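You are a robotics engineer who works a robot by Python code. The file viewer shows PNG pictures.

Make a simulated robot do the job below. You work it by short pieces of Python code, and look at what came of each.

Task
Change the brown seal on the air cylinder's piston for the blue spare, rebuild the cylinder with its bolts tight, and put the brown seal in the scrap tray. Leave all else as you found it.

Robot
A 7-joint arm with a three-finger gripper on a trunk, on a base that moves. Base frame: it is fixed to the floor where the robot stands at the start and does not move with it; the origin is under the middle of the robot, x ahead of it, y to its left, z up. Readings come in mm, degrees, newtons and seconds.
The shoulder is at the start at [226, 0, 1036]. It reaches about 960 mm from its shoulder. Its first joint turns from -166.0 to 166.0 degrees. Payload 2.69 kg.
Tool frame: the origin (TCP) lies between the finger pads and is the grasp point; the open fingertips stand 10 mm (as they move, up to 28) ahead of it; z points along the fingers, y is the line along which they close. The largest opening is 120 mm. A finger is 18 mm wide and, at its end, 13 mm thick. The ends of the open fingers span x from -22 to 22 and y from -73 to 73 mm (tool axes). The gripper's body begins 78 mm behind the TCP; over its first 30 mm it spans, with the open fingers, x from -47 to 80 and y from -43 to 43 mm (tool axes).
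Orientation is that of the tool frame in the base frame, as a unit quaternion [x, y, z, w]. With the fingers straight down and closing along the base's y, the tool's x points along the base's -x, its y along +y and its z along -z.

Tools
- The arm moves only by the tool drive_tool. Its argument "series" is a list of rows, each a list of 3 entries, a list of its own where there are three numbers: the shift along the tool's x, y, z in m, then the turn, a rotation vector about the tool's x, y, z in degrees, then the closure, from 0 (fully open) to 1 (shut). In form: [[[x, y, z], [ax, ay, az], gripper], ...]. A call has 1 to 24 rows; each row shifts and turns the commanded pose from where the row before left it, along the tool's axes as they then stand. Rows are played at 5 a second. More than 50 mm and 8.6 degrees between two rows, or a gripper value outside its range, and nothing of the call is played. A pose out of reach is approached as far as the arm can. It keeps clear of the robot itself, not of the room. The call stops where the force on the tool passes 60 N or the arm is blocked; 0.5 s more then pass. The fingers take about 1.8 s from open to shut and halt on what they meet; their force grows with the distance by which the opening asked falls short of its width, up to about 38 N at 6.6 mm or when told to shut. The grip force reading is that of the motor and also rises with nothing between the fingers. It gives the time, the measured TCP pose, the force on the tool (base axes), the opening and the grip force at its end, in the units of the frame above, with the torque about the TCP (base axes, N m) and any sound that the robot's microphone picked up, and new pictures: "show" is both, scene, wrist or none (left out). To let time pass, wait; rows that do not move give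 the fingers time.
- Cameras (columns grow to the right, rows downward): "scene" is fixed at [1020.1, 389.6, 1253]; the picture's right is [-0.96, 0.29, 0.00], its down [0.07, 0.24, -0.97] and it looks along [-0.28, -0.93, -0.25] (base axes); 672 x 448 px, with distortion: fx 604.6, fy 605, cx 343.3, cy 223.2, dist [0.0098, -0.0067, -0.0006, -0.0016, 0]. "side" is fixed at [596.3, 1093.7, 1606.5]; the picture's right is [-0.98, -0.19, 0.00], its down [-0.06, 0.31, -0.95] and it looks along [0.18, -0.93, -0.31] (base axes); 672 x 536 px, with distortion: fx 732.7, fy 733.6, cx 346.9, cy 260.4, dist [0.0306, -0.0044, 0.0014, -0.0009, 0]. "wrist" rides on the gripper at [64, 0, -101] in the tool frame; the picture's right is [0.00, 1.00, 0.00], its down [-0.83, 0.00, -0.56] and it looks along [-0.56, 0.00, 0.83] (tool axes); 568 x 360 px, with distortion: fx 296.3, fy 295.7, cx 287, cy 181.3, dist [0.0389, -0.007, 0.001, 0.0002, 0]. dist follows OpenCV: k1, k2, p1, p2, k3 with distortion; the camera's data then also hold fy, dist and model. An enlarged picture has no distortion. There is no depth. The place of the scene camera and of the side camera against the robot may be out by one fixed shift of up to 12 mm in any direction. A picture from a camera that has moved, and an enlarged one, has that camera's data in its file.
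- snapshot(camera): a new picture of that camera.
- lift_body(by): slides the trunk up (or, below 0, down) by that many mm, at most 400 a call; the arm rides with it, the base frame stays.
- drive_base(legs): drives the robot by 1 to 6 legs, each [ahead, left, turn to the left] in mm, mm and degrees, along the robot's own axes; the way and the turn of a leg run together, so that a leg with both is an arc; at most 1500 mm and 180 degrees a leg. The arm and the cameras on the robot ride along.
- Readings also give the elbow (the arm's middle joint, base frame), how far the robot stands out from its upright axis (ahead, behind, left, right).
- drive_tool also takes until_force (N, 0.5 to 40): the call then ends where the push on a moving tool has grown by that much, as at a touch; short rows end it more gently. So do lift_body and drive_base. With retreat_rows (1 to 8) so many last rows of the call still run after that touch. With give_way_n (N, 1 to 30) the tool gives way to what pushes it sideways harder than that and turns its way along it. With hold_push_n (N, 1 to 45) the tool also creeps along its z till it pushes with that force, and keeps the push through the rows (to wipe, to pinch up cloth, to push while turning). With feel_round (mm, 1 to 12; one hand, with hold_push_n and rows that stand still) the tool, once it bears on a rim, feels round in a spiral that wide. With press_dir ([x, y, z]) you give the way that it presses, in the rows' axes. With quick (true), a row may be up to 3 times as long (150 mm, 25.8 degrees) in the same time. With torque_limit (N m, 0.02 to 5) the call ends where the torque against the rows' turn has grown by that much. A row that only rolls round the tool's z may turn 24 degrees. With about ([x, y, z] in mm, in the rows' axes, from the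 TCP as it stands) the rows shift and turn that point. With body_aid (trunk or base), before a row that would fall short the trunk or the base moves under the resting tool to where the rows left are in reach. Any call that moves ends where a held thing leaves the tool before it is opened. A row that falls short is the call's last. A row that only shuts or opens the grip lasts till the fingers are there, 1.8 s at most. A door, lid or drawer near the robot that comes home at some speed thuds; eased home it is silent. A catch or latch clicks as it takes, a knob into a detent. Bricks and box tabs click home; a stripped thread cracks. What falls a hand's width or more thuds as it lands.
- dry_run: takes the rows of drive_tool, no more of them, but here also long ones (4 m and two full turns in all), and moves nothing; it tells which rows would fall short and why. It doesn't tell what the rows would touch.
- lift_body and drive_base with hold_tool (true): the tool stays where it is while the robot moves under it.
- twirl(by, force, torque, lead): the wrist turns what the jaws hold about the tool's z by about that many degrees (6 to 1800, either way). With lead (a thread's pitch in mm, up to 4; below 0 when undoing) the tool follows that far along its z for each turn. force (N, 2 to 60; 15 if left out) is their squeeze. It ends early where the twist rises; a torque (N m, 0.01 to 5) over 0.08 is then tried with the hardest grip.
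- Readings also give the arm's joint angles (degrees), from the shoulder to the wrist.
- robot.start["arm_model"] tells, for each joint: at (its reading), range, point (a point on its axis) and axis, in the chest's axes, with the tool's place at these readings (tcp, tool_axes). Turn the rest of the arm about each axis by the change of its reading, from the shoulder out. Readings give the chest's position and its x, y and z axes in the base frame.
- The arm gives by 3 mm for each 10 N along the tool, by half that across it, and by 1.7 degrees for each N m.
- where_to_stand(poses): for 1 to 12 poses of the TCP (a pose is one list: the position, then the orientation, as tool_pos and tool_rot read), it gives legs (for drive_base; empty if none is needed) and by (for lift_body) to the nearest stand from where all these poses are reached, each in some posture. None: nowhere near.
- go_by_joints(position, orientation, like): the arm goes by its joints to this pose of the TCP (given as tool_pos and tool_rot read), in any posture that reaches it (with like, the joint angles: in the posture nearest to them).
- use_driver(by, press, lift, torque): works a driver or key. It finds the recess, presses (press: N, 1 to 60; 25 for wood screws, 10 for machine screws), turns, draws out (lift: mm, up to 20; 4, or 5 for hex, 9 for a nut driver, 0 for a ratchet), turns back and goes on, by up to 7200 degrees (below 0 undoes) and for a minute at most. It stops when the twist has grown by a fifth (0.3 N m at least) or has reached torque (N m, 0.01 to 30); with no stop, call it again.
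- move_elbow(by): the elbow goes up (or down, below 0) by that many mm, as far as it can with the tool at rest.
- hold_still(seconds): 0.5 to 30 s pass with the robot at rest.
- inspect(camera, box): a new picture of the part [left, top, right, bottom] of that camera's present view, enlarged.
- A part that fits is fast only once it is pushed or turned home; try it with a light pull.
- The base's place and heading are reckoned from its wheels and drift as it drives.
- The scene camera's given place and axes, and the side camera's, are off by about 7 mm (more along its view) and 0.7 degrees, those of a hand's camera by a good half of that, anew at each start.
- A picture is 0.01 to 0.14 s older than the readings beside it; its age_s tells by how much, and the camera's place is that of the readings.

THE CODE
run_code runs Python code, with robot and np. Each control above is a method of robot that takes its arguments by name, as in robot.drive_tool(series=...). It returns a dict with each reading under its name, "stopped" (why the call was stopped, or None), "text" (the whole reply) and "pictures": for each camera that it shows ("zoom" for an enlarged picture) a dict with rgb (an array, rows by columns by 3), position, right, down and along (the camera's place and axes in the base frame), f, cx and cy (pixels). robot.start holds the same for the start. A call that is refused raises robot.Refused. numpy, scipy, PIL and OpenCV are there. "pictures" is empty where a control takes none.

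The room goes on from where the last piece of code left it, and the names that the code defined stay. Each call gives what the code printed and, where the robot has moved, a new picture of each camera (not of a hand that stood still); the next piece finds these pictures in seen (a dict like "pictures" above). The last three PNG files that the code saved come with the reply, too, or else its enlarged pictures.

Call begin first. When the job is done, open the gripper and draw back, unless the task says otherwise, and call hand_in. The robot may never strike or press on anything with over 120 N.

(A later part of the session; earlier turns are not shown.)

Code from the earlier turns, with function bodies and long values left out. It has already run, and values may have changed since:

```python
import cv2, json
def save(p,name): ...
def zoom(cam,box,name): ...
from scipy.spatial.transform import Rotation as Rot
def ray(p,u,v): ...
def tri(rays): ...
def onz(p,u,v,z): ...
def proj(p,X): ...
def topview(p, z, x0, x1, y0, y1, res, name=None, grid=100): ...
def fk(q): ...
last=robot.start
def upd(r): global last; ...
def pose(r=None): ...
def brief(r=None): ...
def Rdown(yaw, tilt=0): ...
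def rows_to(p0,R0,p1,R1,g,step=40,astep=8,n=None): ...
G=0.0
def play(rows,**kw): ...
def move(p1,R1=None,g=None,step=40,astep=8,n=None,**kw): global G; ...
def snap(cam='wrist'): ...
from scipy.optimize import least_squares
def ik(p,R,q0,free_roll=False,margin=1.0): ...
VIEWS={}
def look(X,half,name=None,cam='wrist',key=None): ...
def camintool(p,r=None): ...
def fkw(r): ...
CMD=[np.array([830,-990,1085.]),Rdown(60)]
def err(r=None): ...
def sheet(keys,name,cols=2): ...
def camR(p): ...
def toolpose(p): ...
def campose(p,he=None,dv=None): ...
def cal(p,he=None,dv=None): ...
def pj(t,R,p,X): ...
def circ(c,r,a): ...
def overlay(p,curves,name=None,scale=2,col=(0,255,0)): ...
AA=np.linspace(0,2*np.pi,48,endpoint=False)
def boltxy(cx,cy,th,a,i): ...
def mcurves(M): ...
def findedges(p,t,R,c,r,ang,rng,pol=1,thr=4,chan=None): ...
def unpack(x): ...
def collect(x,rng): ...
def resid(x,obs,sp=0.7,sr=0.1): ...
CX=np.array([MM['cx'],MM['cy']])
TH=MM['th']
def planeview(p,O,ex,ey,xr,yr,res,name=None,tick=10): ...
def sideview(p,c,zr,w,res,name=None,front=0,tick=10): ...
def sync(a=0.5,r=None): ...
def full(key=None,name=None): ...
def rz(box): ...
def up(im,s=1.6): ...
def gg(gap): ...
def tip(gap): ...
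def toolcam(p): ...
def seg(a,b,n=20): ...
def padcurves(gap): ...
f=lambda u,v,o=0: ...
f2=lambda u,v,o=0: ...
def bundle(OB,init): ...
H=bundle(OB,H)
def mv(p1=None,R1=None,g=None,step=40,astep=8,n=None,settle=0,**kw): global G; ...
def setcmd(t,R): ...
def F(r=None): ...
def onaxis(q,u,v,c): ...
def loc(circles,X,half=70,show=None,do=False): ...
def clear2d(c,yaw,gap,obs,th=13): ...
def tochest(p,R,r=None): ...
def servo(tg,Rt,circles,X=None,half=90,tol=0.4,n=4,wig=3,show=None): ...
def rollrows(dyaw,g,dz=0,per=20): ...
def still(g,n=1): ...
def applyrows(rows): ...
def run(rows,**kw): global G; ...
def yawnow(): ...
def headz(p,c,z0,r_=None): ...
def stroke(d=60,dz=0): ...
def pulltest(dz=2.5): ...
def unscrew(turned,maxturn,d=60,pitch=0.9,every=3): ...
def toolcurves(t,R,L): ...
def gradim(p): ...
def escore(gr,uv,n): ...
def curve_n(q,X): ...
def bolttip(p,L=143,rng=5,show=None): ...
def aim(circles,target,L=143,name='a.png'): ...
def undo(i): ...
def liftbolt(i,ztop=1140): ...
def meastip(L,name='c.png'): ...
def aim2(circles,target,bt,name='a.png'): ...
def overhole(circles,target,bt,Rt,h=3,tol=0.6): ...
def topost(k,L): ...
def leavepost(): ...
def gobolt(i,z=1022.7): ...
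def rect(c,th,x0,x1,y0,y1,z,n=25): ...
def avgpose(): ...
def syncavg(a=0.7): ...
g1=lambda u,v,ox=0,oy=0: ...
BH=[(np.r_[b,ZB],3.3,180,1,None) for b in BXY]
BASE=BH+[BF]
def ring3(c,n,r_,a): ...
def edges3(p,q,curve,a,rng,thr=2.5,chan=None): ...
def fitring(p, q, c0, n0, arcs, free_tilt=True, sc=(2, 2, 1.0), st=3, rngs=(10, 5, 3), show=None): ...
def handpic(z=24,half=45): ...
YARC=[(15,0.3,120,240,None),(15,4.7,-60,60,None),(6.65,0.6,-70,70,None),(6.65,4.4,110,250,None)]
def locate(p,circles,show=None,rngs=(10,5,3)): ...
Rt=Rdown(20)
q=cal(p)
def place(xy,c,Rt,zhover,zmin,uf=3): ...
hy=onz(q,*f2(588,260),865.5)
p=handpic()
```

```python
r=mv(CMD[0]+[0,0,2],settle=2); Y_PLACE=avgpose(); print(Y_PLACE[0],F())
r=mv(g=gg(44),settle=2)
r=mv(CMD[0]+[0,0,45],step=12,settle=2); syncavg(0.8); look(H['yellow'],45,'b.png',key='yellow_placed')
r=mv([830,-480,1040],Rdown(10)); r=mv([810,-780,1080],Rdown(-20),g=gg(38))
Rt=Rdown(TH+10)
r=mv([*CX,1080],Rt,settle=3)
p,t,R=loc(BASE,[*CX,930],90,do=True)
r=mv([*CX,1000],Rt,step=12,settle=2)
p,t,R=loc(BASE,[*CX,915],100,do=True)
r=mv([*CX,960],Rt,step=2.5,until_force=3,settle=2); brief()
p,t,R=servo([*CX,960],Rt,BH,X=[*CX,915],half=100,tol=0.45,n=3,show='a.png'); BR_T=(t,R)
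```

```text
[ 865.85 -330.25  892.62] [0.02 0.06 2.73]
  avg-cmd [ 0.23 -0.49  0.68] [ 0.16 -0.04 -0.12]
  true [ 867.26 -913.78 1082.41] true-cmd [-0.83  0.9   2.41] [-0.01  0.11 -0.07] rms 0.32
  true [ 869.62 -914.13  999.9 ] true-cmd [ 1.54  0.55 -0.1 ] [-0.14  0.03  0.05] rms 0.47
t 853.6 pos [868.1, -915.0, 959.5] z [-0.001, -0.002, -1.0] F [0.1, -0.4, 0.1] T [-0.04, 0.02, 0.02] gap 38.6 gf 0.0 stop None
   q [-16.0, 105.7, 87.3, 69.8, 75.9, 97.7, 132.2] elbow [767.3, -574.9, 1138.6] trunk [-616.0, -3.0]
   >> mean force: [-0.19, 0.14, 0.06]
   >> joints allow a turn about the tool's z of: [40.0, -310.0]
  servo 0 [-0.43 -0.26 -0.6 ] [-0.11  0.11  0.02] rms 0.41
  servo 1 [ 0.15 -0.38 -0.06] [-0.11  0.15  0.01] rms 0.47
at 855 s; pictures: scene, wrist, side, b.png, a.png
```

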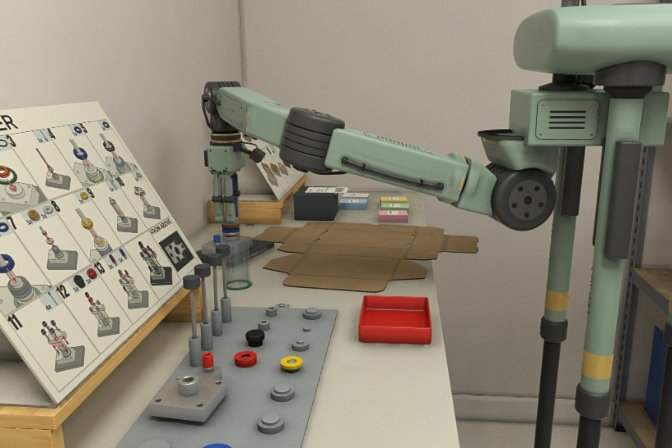

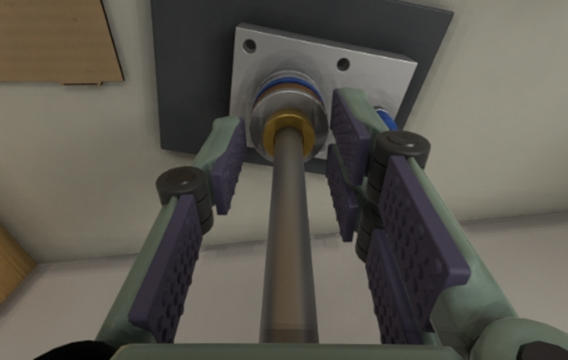

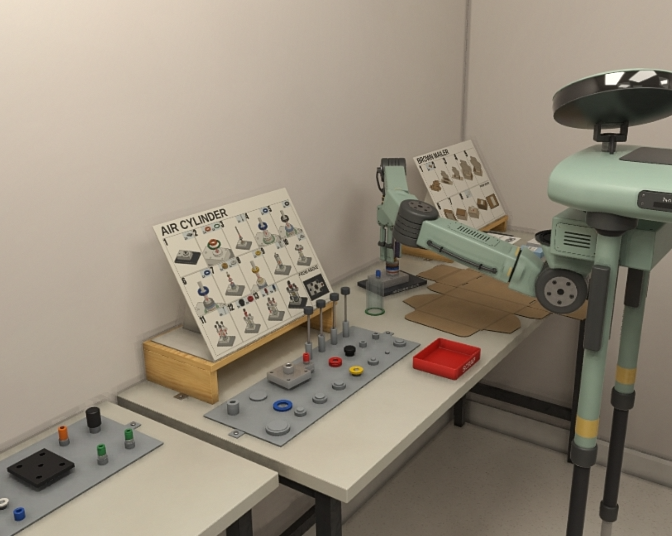

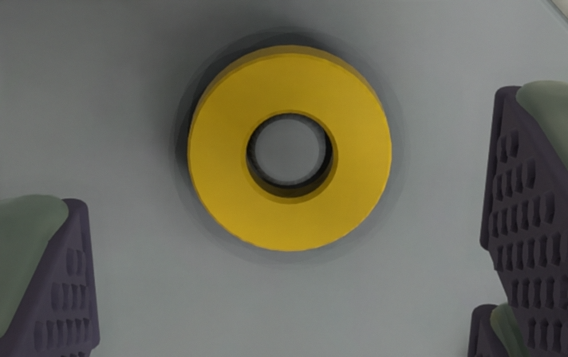

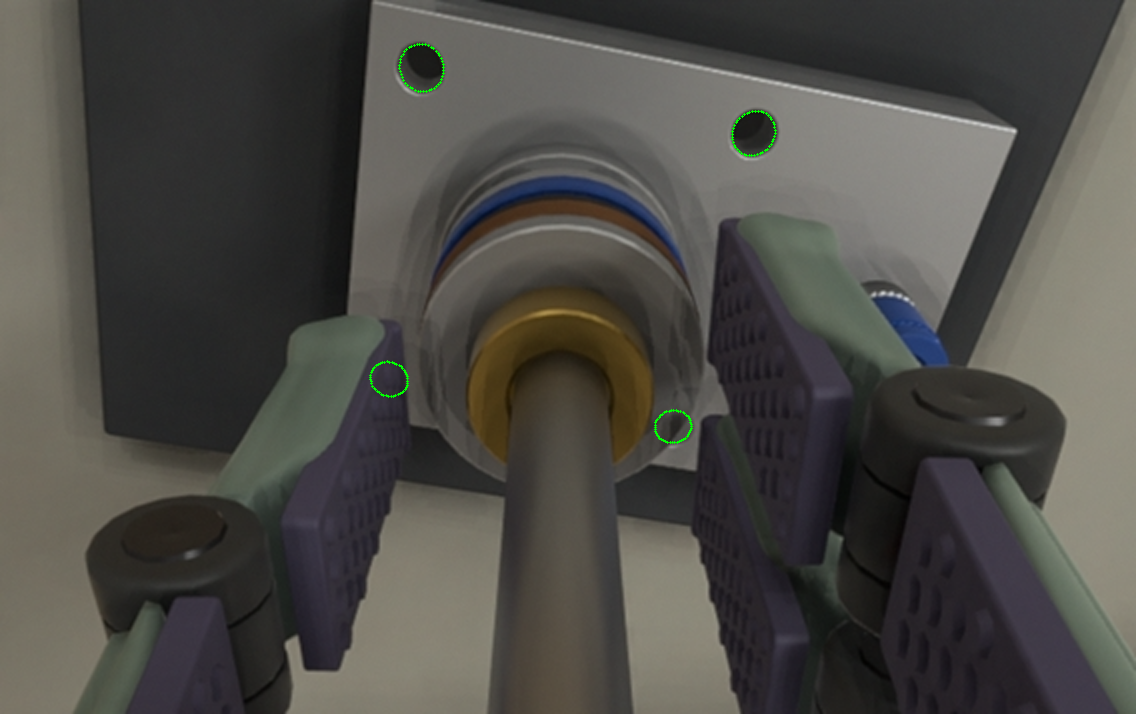

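```python
r=mv(g=gg(17),settle=4); brief()
for dz in (2,2,4,8):
    r=mv(CMD[0]+[0,0,dz],settle=3); print(r['tool_pos'],F(),r['ft_torque'])
    if F()[2]<-1.2: break
zoom('side',[370,235,415,290],'c.png');
```

```text
t 856.8 pos [868.9, -914.8, 960.8] z [0.0, 0.008, -1.0] F [-0.5, -0.2, 0.2] T [-0.01, -0.02, -0.01] gap 22.6 gf 22.3 stop None
   q [-15.6, 105.8, 87.6, 69.3, 76.1, 98.1, 132.4] elbow [770.1, -575.6, 1137.8] trunk [-616.0, -3.0]
   >> mean force: [-0.01, -0.1, -0.04]
   >> joints allow a turn about the tool's z of: [40.0, -310.0]
[869.3, -915.7, 960.0] [ 0.13  0.07 -1.66] [-0.01, 0.01, -0.01]
at 858 s; pictures: scene, wrist, side, c.png
```

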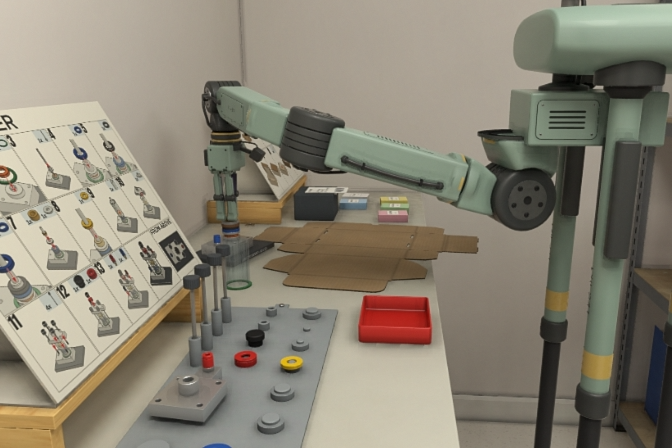

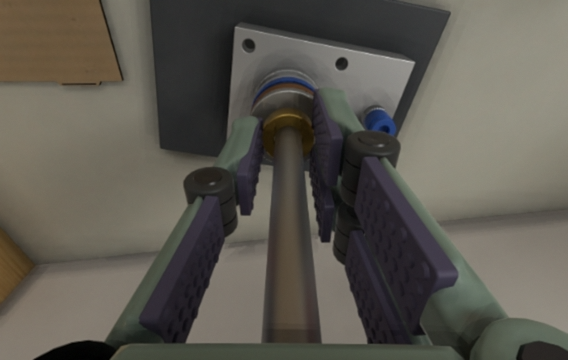

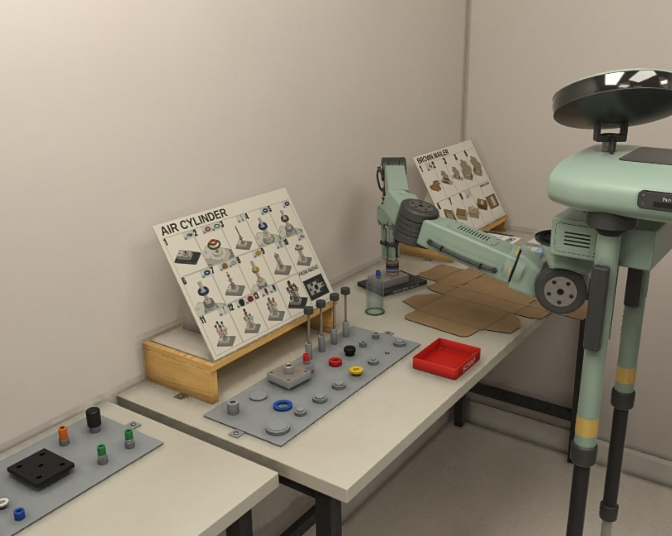

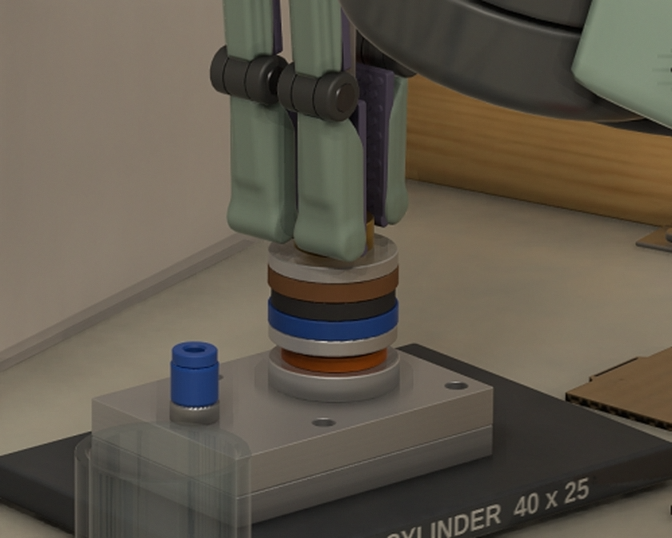

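```python
for dz in (3,4,4):
    r=mv(CMD[0]+[0,0,dz],settle=4); print(r['tool_pos'],F(),r['ft_torque'])
zoom('side',[376,250,410,290],'c.png'); zoom('scene',[210,205,252,255],'b.png'); zoom('side',[226,205,262,255],'a.png');
```

```text
[868.6, -915.5, 964.0] [ 0.09  0.17 -1.91] [-0.01, -0.02, 0.01]
[868.6, -915.0, 968.2] [-0.39  0.28 -2.11] [-0.01, 0.03, -0.01]
[868.7, -916.0, 971.9] [-0.03 -0.17 -1.92] [0.03, -0.02, -0.02]
at 861 s; pictures: scene, wrist, side, c.png, b.png, a.png
```

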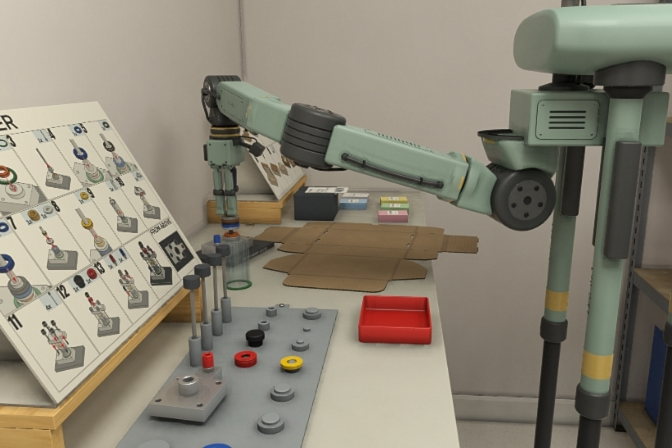

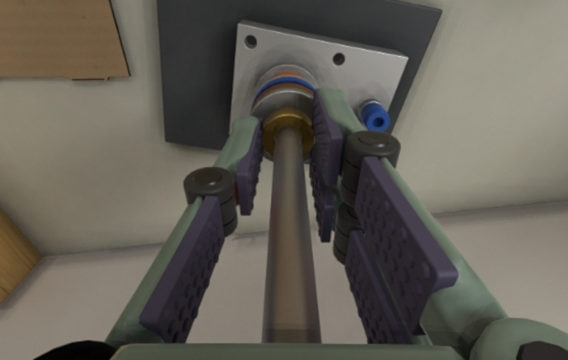

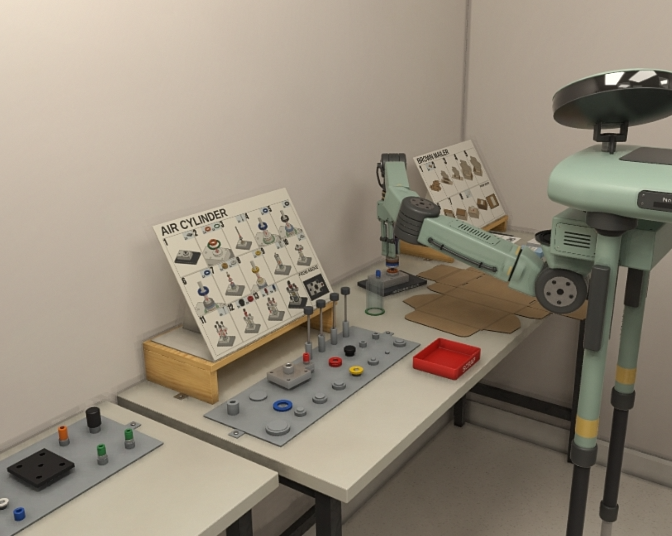

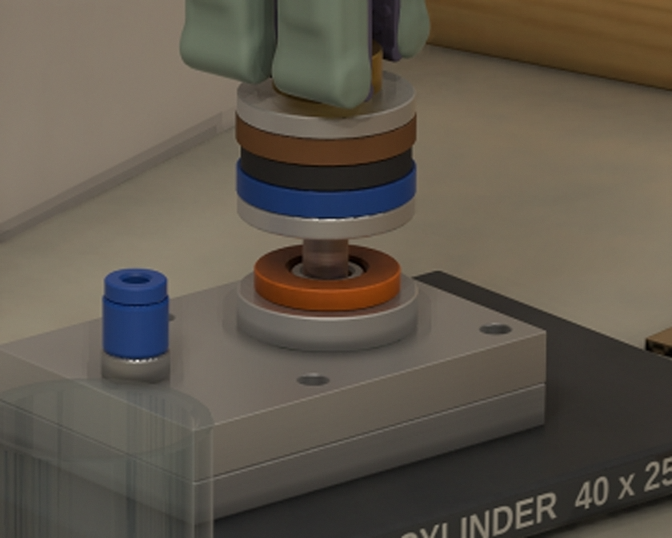

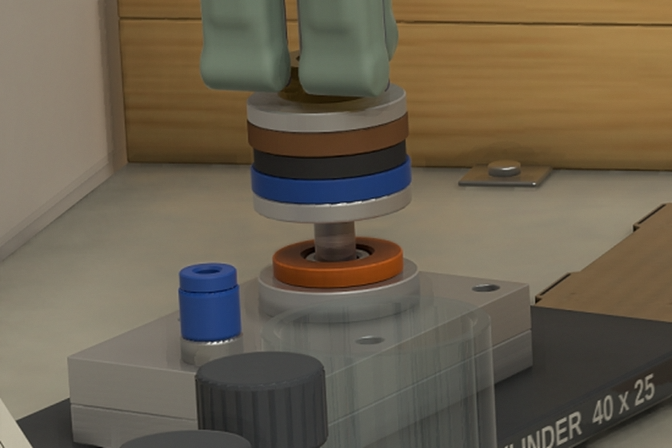

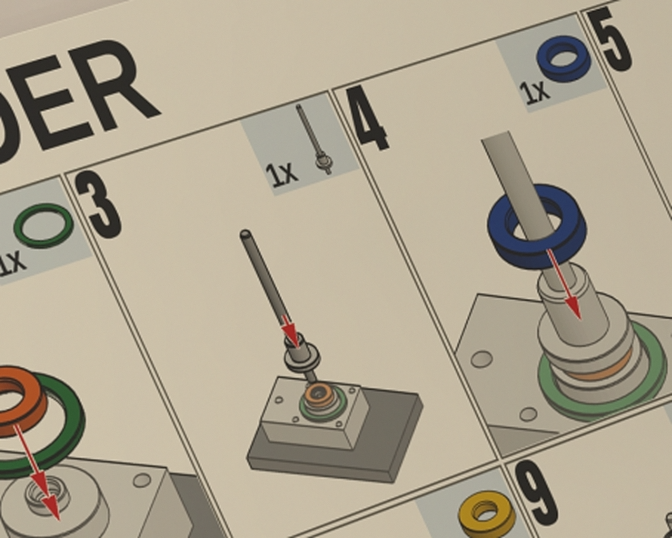

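```python
r=mv([*CX,962],step=2,settle=2); print(r['tool_pos'],F())
for k in range(6):
    r=mv(CMD[0]-[0,0,1.5],settle=3); print(r['tool_pos'],F())
    if F()[2]>6: break
pa=zoom('scene',[216,212,248,244],'a.png')
for d in (3,5,10,22,40,50,50):
    r=run(rollrows(d,G,per=6)+still(G,3)); print(round(yawnow()),r['tool_pos'],F(),r['ft_torque'])
pb=zoom('scene',[216,212,248,244],'b.png')
```

```text
[867.9, -915.8, 962.0] [ 0.55 -0.16 -1.91]
[868.4, -915.7, 961.1] [-0.05 -0.45 -1.98]
[869.4, -915.5, 959.9] [-0.4   0.09 -1.05]
[869.3, -915.2, 959.8] [ 0.04 -1.1   1.95]
[869.0, -915.1, 959.7] [ 0.19 -0.72  5.89]
[868.9, -915.0, 959.7] [ 0.75 -0.62  7.76]
-29 [867.6, -914.8, 958.6] [ 0.76 -0.28  7.76] [-0.01, -0.01, 0.04]
-24 [867.5, -914.5, 958.5] [1.42 0.02 8.02] [0.01, -0.06, 0.0]
-14 [867.6, -914.3, 958.4] [0.57 0.51 7.42] [0.04, 0.01, -0.03]
8 [867.5, -914.5, 958.1] [0.73 0.13 7.94] [-0.03, 0.02, 0.0]
48 [868.3, -914.9, 958.5] [-0.79  0.75  5.92] [-0.01, 0.07, 0.0]
98 [868.1, -915.0, 958.4] [-1.03  0.77  5.64] [0.02, 0.03, 0.01]
148 [868.3, -915.4, 958.3] [-1.24  0.28  5.71] [-0.01, 0.06, 0.01]
at 879 s; pictures: scene, wrist, side, a.png, b.png
```

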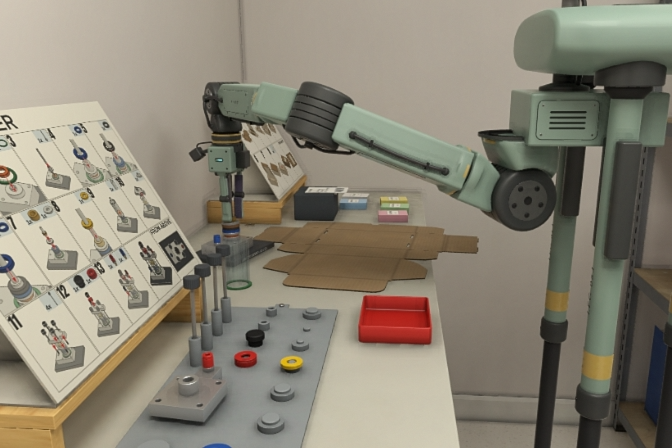

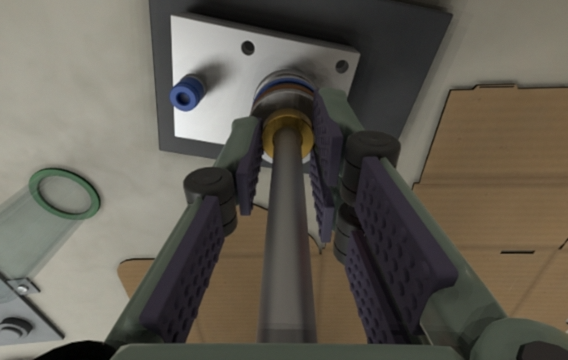

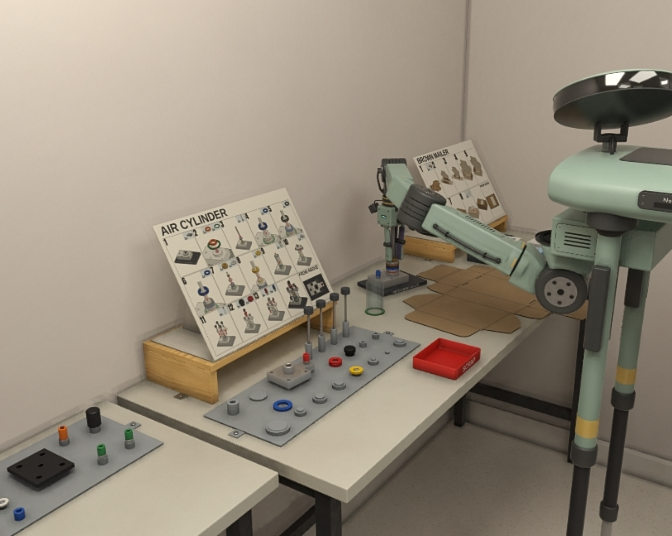

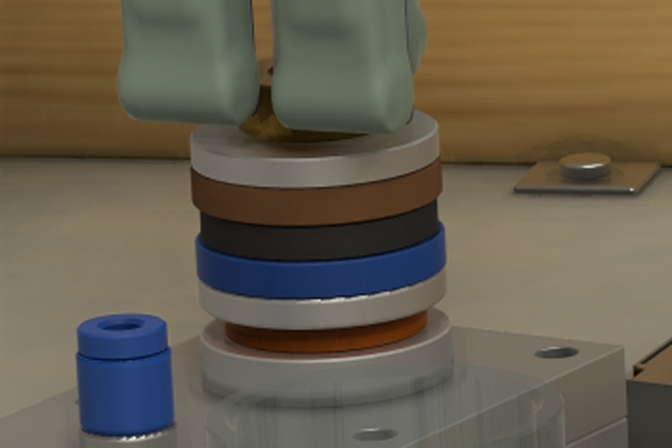

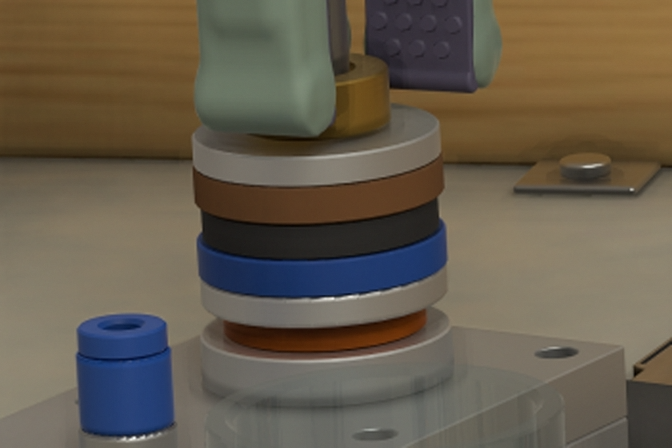

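```python
for dz in (3,2,3,3):
    r=mv(CMD[0]+[0,0,dz],settle=4); print(r['tool_pos'],F(),r['ft_torque'])
zoom('scene',[216,212,248,244],'b.png'); p=handpic(24,50); save(p,'a.png')
```

```text
[868.3, -915.4, 958.4] [-0.43 -0.39  0.46] [0.01, 0.0, -0.01]
[868.4, -915.4, 959.0] [-0.17 -0.21 -1.96] [0.01, 0.02, 0.0]
[869.0, -915.0, 963.3] [ 0.34 -0.3  -1.79] [-0.03, -0.02, -0.01]
[868.6, -915.3, 966.9] [-0.46  0.18 -2.18] [0.03, 0.03, 0.0]
at 883 s; pictures: scene, wrist, side, b.png, a.png
```

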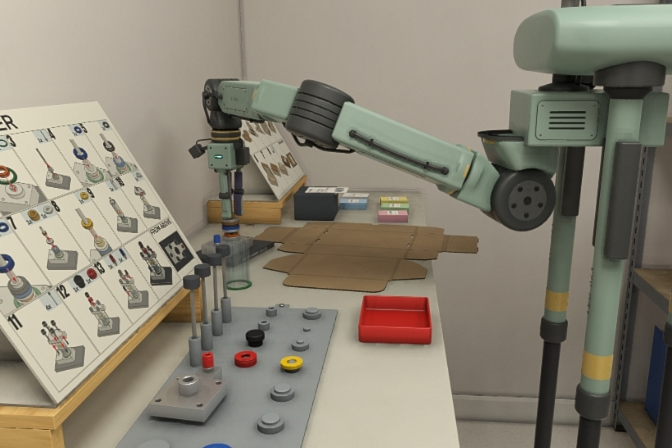

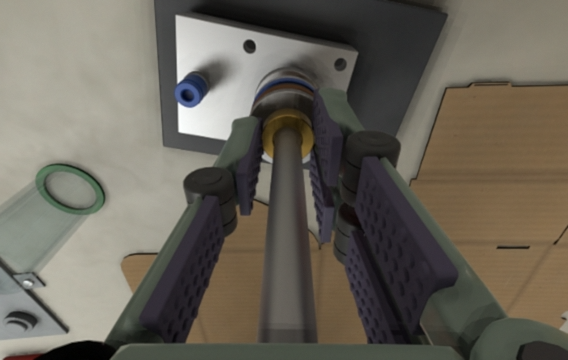

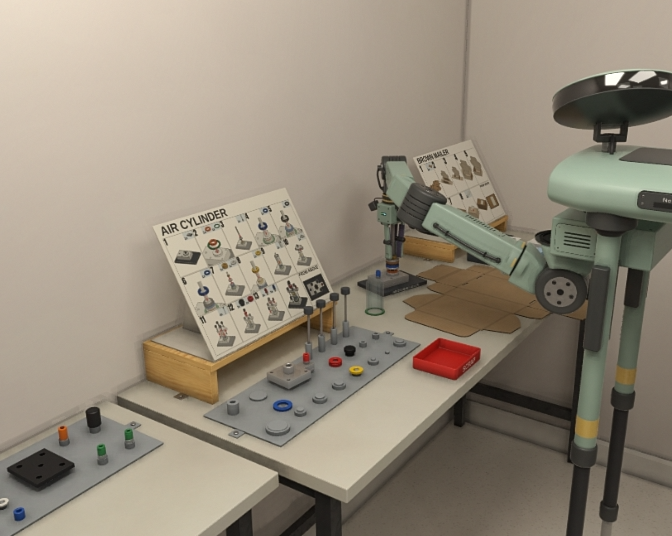

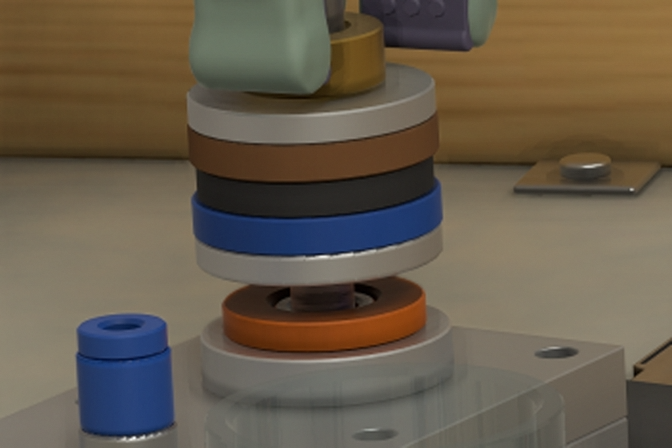

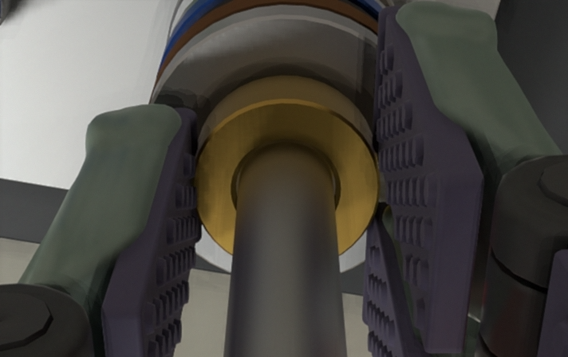

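```python
r=run(rollrows(-180,G,per=12)+still(G,2)); print(yawnow(),r['tool_pos'],F())
r=mv(g=1.0,settle=3)
ref_side=zoom('side',[355,255,430,300],'a.png')
def shift_fixture(name='b.png'):
    p=zoom('side',[355,255,430,300],name)
    a=cv2.cvtColor(np.asarray(ref_side['rgb']).astype(np.uint8),cv2.COLOR_RGB2GRAY).astype(np.float32)
    b=cv2.cvtColor(np.asarray(p['rgb']).astype(np.uint8),cv2.COLOR_RGB2GRAY).astype(np.float32)
    y0,y1,x0,x1=330,450,330,600
    return np.round(cv2.phaseCorrelate(a[y0:y1,x0:x1],b[y0:y1,x0:x1],cv2.createHanningWindow((x1-x0,y1-y0),cv2.CV_32F))[0],2)
P0,R0=CMD[0].copy(),CMD[1].copy(); print(P0)
dirn=R0[:,1].copy(); axis=np.cross([0,0,1.],dirn); PIV=np.array([*CX,893.])
def leanpose(th,s=0,dz=0):
    Q=Rot.from_rotvec(axis*np.radians(th)).as_matrix()
    return PIV+Q@(P0-PIV)+dirn*s+np.array([0,0,dz]),Q@R0
for th in (1,2,3,4):
    r=mv(*leanpose(th),settle=4); f=F(); print(th,r['tool_pos'],f,'side',round(f@dirn,2),r['ft_torque'],r['finger_gap'],shift_fixture())
    if abs(f@dirn)>3: break
TH_L=th
```

```text
-31.5353432577285 [868.7, -915.1, 966.9] [-0.13  0.   -1.92]
[ 868.09 -914.68  965.5 ]
1 [869.8, -914.3, 965.5] [-0.43  0.19 -2.27] side -0.06 [0.01, -0.01, 0.0] 22.6 [0.02 0.  ]
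2 [869.8, -913.5, 966.1] [ 0.05  0.29 -1.99] side 0.27 [-0.02, -0.01, 0.02] 22.6 [ 0.01 -0.01]
3 [871.2, -912.0, 965.8] [-0.68  0.65 -2.17] side 0.2 [0.07, 0.05, 0.02] 22.6 [-0.    0.02]
4 [870.2, -911.5, 965.2] [-0.39  0.08 -2.22] side -0.14 [-0.01, 0.07, 0.02] 22.6 [ 0.02 -0.01]
at 892 s; pictures: scene, wrist, side, a.png, b.png
```

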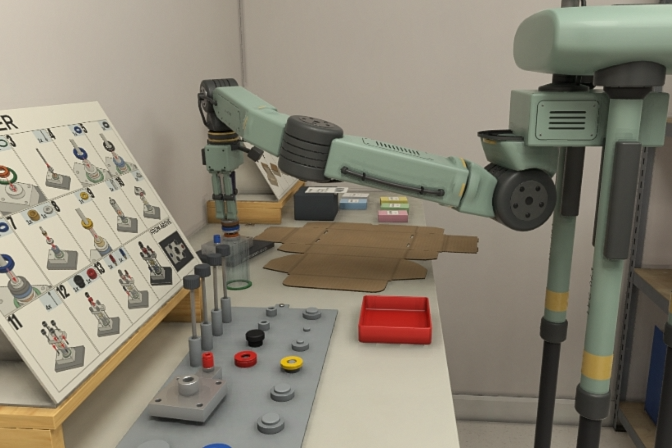

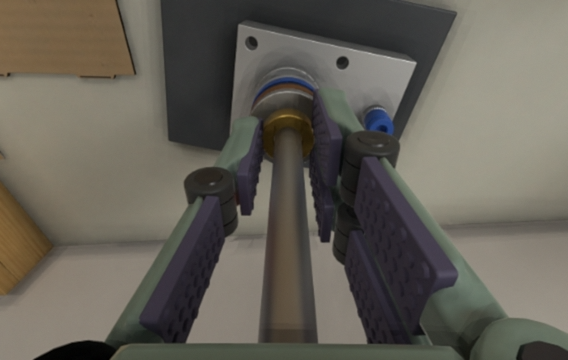

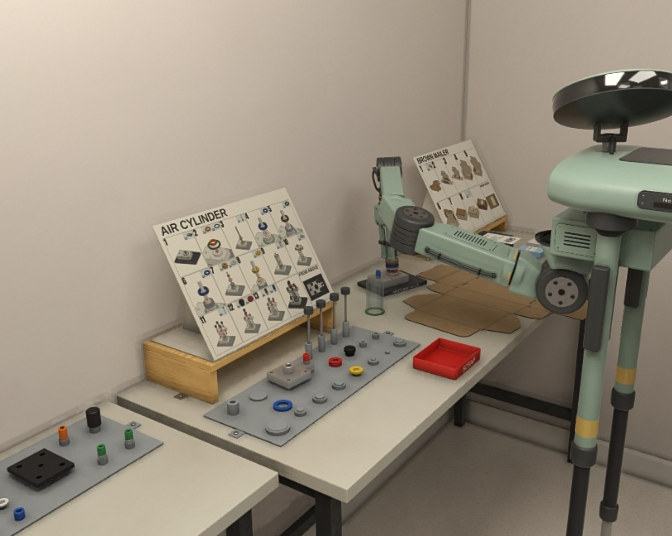

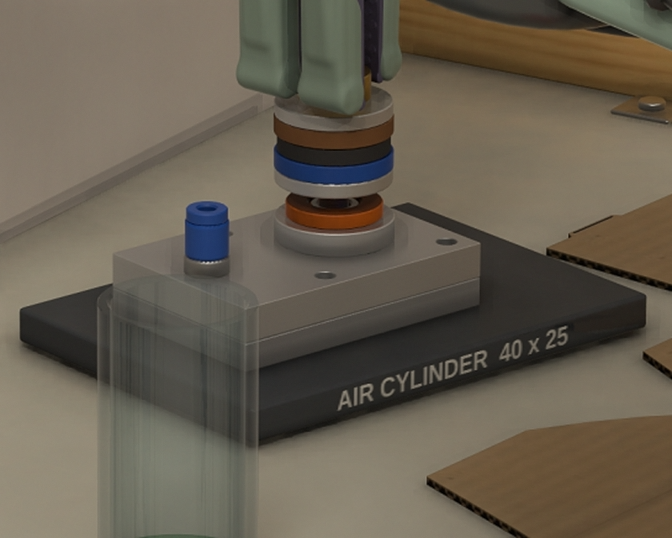

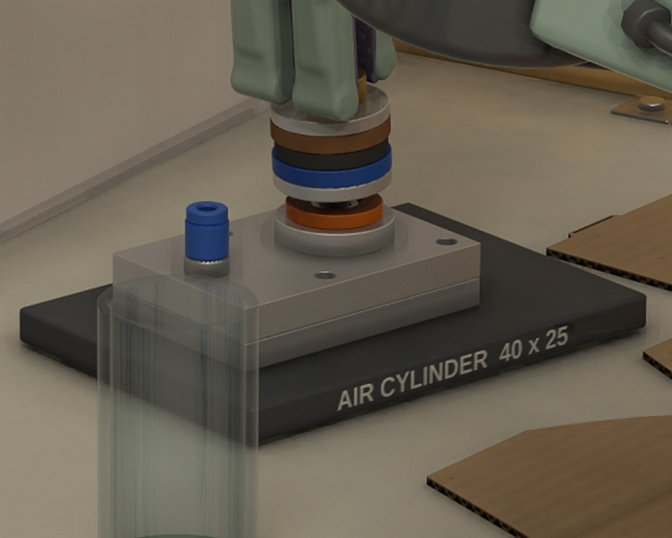

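```python
S_L=0
for k in range(6):
    S_L+=1.2
    r=mv(*leanpose(TH_L,S_L),settle=4); f=F(); print(S_L,r['tool_pos'],f,'side',round(f@dirn,2),r['ft_torque'],r['finger_gap'],shift_fixture())
    if abs(f@dirn)>3.5: break
p=handpic(0,90); save(p,'a.png')
```

```text
1.2 [870.2, -911.1, 965.5] [-1.17 -1.47 -1.92] side -1.86 [-0.1, 0.08, 0.0] 22.6 [ 0.01 -0.02]
2.4 [870.4, -909.9, 966.0] [-2.55 -3.34 -0.9 ] side -4.18 [-0.23, 0.18, -0.03] 22.6 [-0.    0.02]
at 895 s; pictures: scene, wrist, side, b.png, a.png
```

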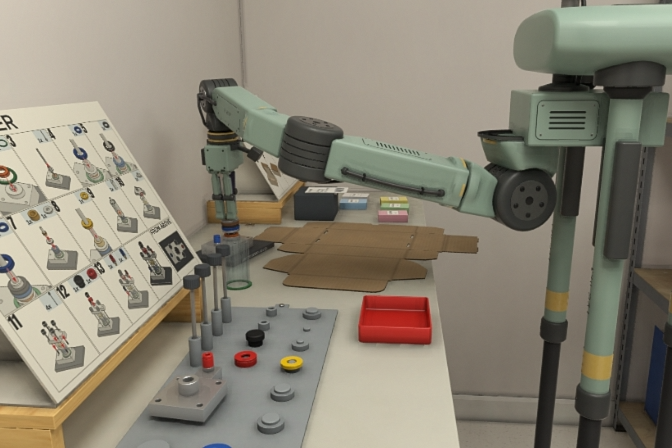

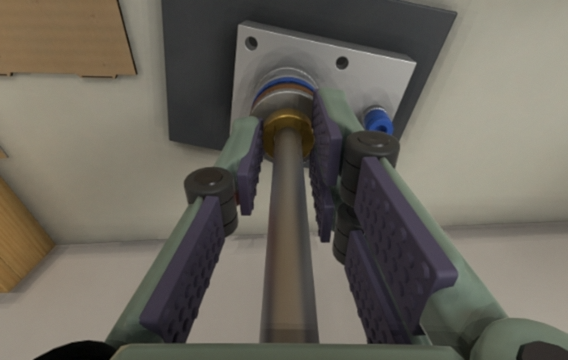

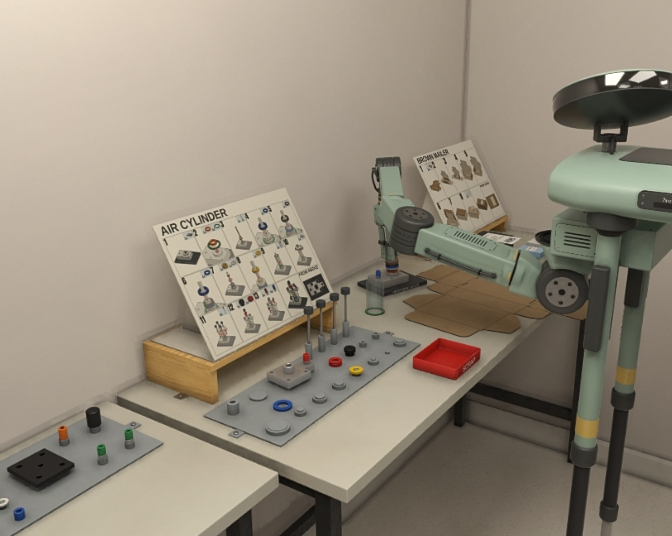

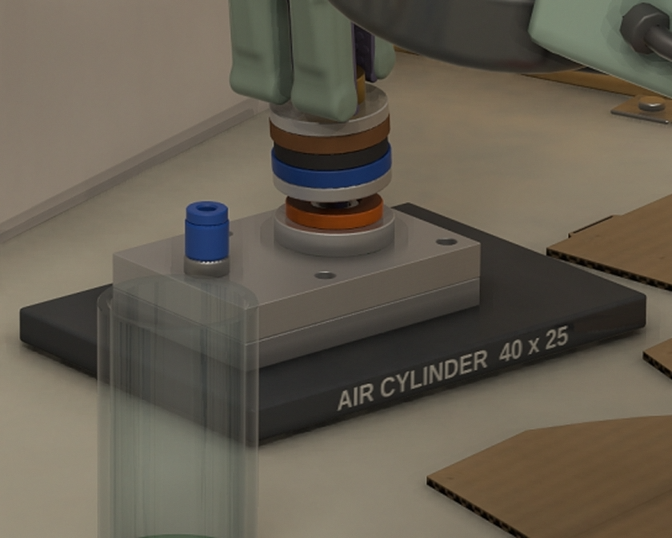

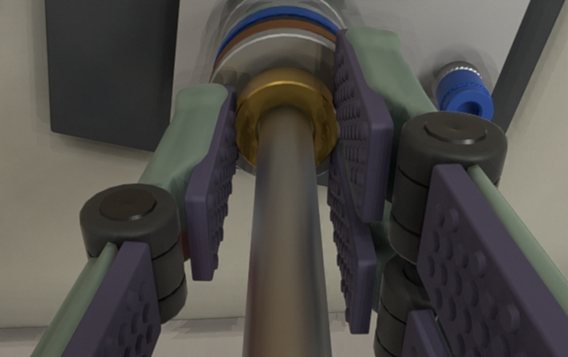

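```python
def bind():
    f=F(); T=np.array(last['ft_torque']); M=T+np.cross((pose()[0]-PIV)/1000,f)
    return 'F %s side %.2f M %.3f gap %.1f'%(f,f@dirn,M@axis,last['finger_gap']),M@axis,f
S_L=0.5
for th in (5,6,7,8,9):
    r=mv(*leanpose(th,S_L),settle=4); s_,M_,f=bind(); print(th,r['tool_pos'],s_,shift_fixture()); TH_L=th
    if M_<-0.15 or abs(f@dirn)>5: break
p=handpic(0,90); save(p,'a.png')
```

```text
5 [870.7, -909.4, 966.0] F [-1.14 -2.41 -2.75] side -2.65 M -0.071 gap 22.6 [-0.   -0.04]
6 [872.3, -908.5, 965.0] F [-1.59 -1.71 -2.75] side -2.29 M -0.198 gap 22.6 [-0.03 -0.01]
at 897 s; pictures: scene, wrist, side, b.png, a.png
```

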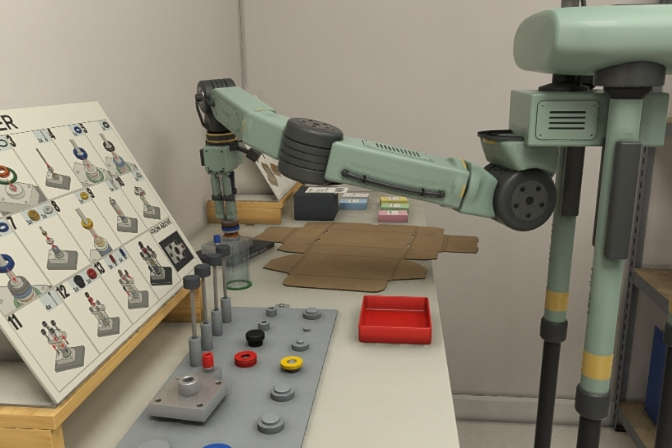

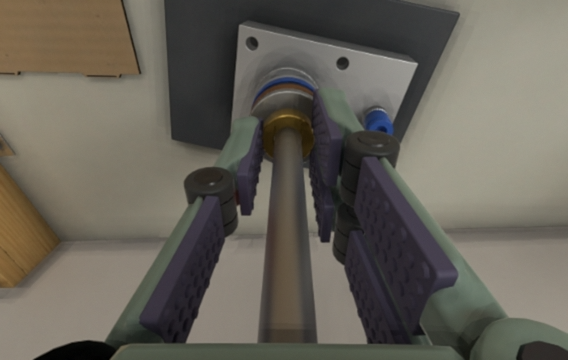

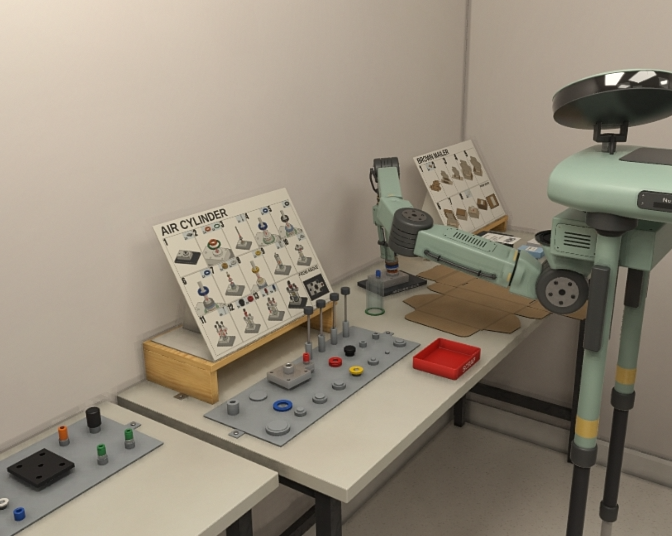

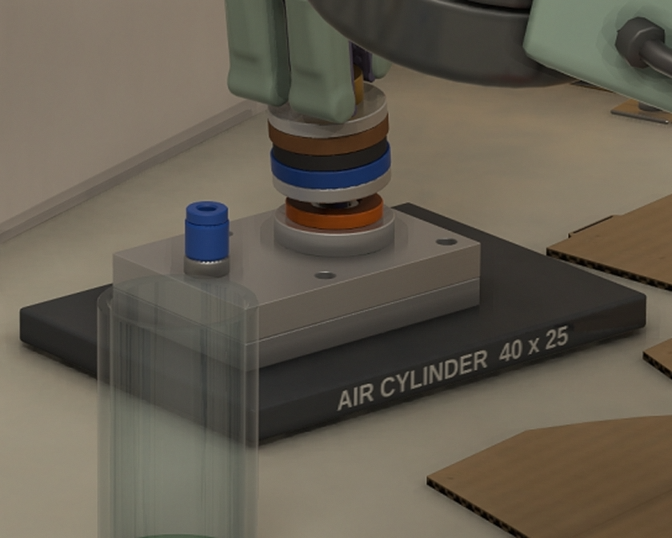

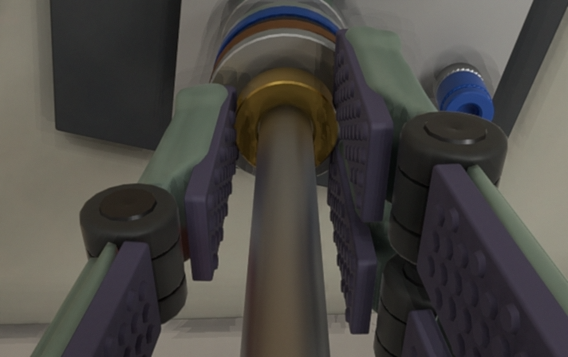

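```python
def leanpose(th,s=0,dz=0):
    Q=Rot.from_rotvec(axis*np.radians(th)).as_matrix()
    return PIV+Q@(P0+[0,0,dz]-PIV)+dirn*s,Q@R0
TH_L=7; DZ=0
r=mv(*leanpose(TH_L,S_L,DZ),settle=4); s_,M_,f=bind(); print(TH_L,DZ,s_)
for k in range(5):
    DZ+=1.5
    if M_>-0.35: TH_L+=0.6
    r=mv(*leanpose(TH_L,S_L,DZ),settle=4); s_,M_,f=bind(); print(TH_L,DZ,r['tool_pos'],s_,shift_fixture())
    if 'pop' in r['text'] or f[2]<-14 or abs(f@dirn)>7: break
zoom('scene',[216,208,248,244],'a.png');
```

```text
7 0 F [-3.49 -2.03 -1.14] side -3.56 M -0.351 gap 22.6
7 1.5 [872.5, -908.4, 966.1] F [-3.91 -3.14 -4.93] side -4.72 M -0.360 gap 22.6 [-0.02  0.03]
7 3.0 [872.4, -908.2, 966.2] F [-2.54 -4.02 -6.46] side -4.75 M -0.264 gap 22.6 [-0.04  0.02]
7.6 4.5 [872.9, -908.1, 966.4] F [-3.53 -3.7  -7.6 ] side -5.00 M -0.343 gap 22.6 [-0.06  0.01]
  !! heard: pop
8.2 6.0 [874.2, -907.0, 971.7] F [-3.29 -3.89 -1.23] side -5.04 M -0.280 gap 22.6 [-0.03  0.01]
at 902 s; pictures: scene, wrist, side, b.png, a.png
```

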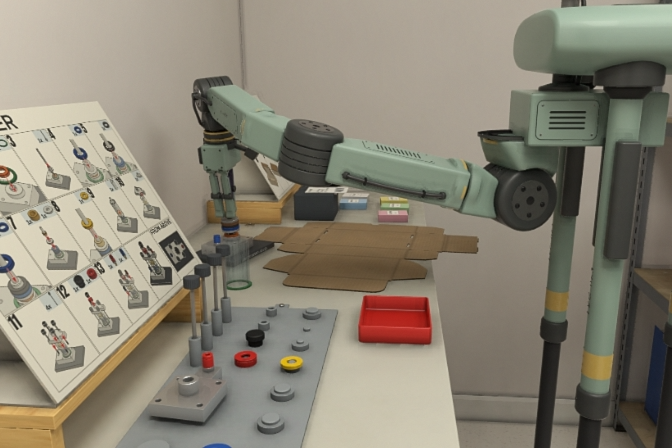

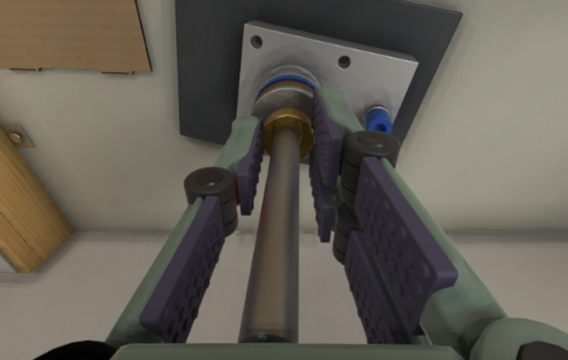

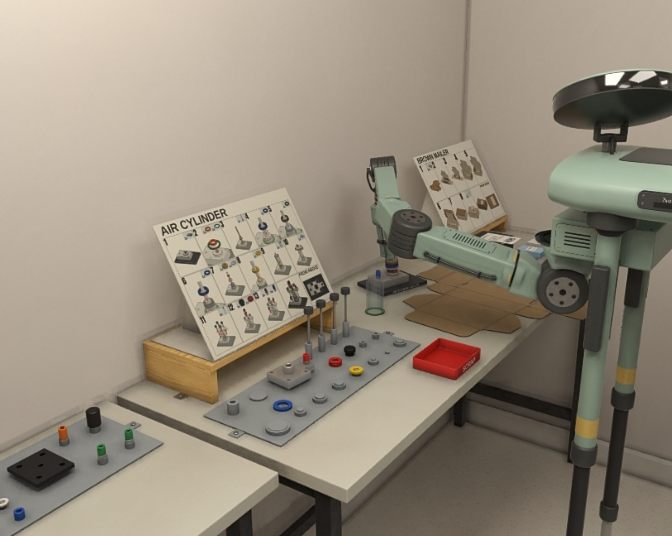

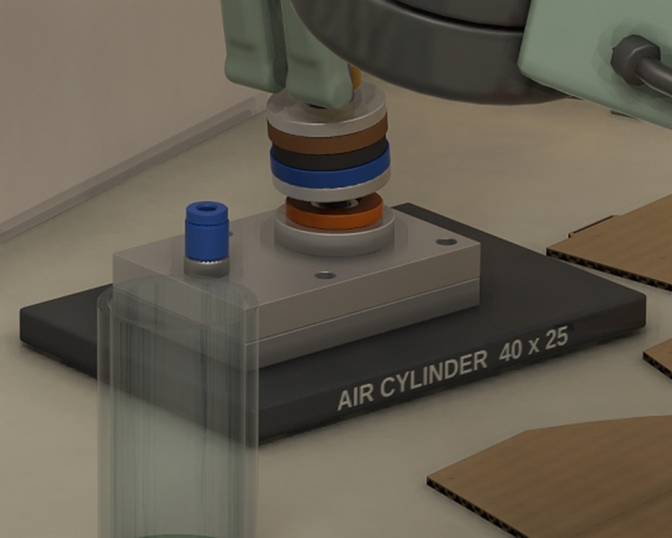

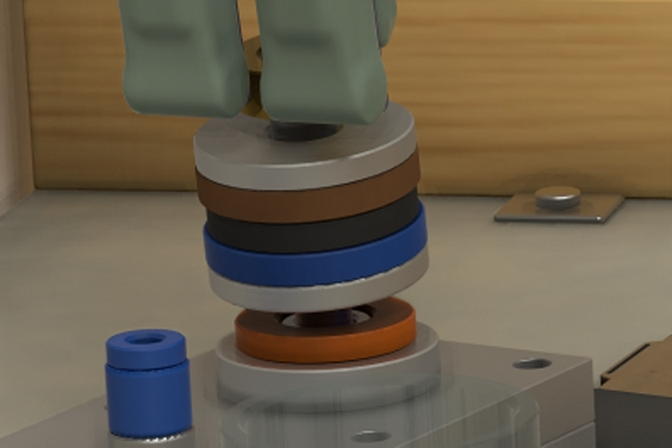

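```python
for th,s in ((7,0),(5.5,0),(4,0),(2,0),(0,0)):
    r=mv(*leanpose(th,s,DZ),settle=2); print(th,r['tool_pos'],bind()[0])
zoom('scene',[216,208,248,244],'b.png');
p,t,R=loc(BH,[*CX,915],100,do=True,show='a.png')
r=mv([*CX,985],Rdown(TH+10),step=3,settle=3); print(r['tool_pos'],F())
zoom('side',[370,235,415,290],'c.png');
```

```text
7 [873.6, -906.8, 972.0] F [-1.03 -1.54 -0.88] side -1.85 M -0.114 gap 22.6
5.5 [873.5, -907.9, 972.1] F [-0.55 -0.28 -0.03] side -0.53 M -0.028 gap 22.6
4 [870.7, -910.9, 971.6] F [-0.58 -0.29 -0.73] side -0.55 M 0.005 gap 22.6
2 [870.1, -912.9, 972.0] F [-0.43 -0.21 -0.31] side -0.40 M -0.022 gap 22.6
0 [868.5, -914.9, 972.8] F [-0.57  0.16  0.04] side -0.16 M -0.006 gap 22.6
  true [ 868.71 -915.05  972.78] true-cmd [ 0.62 -0.37  1.28] [ 0.33 -0.33 -0.04] rms 0.35
[868.1, -914.1, 985.0] [ 0.31  0.09 -0.27]
at 908 s; pictures: scene, wrist, side, b.png, a.png, c.png
```

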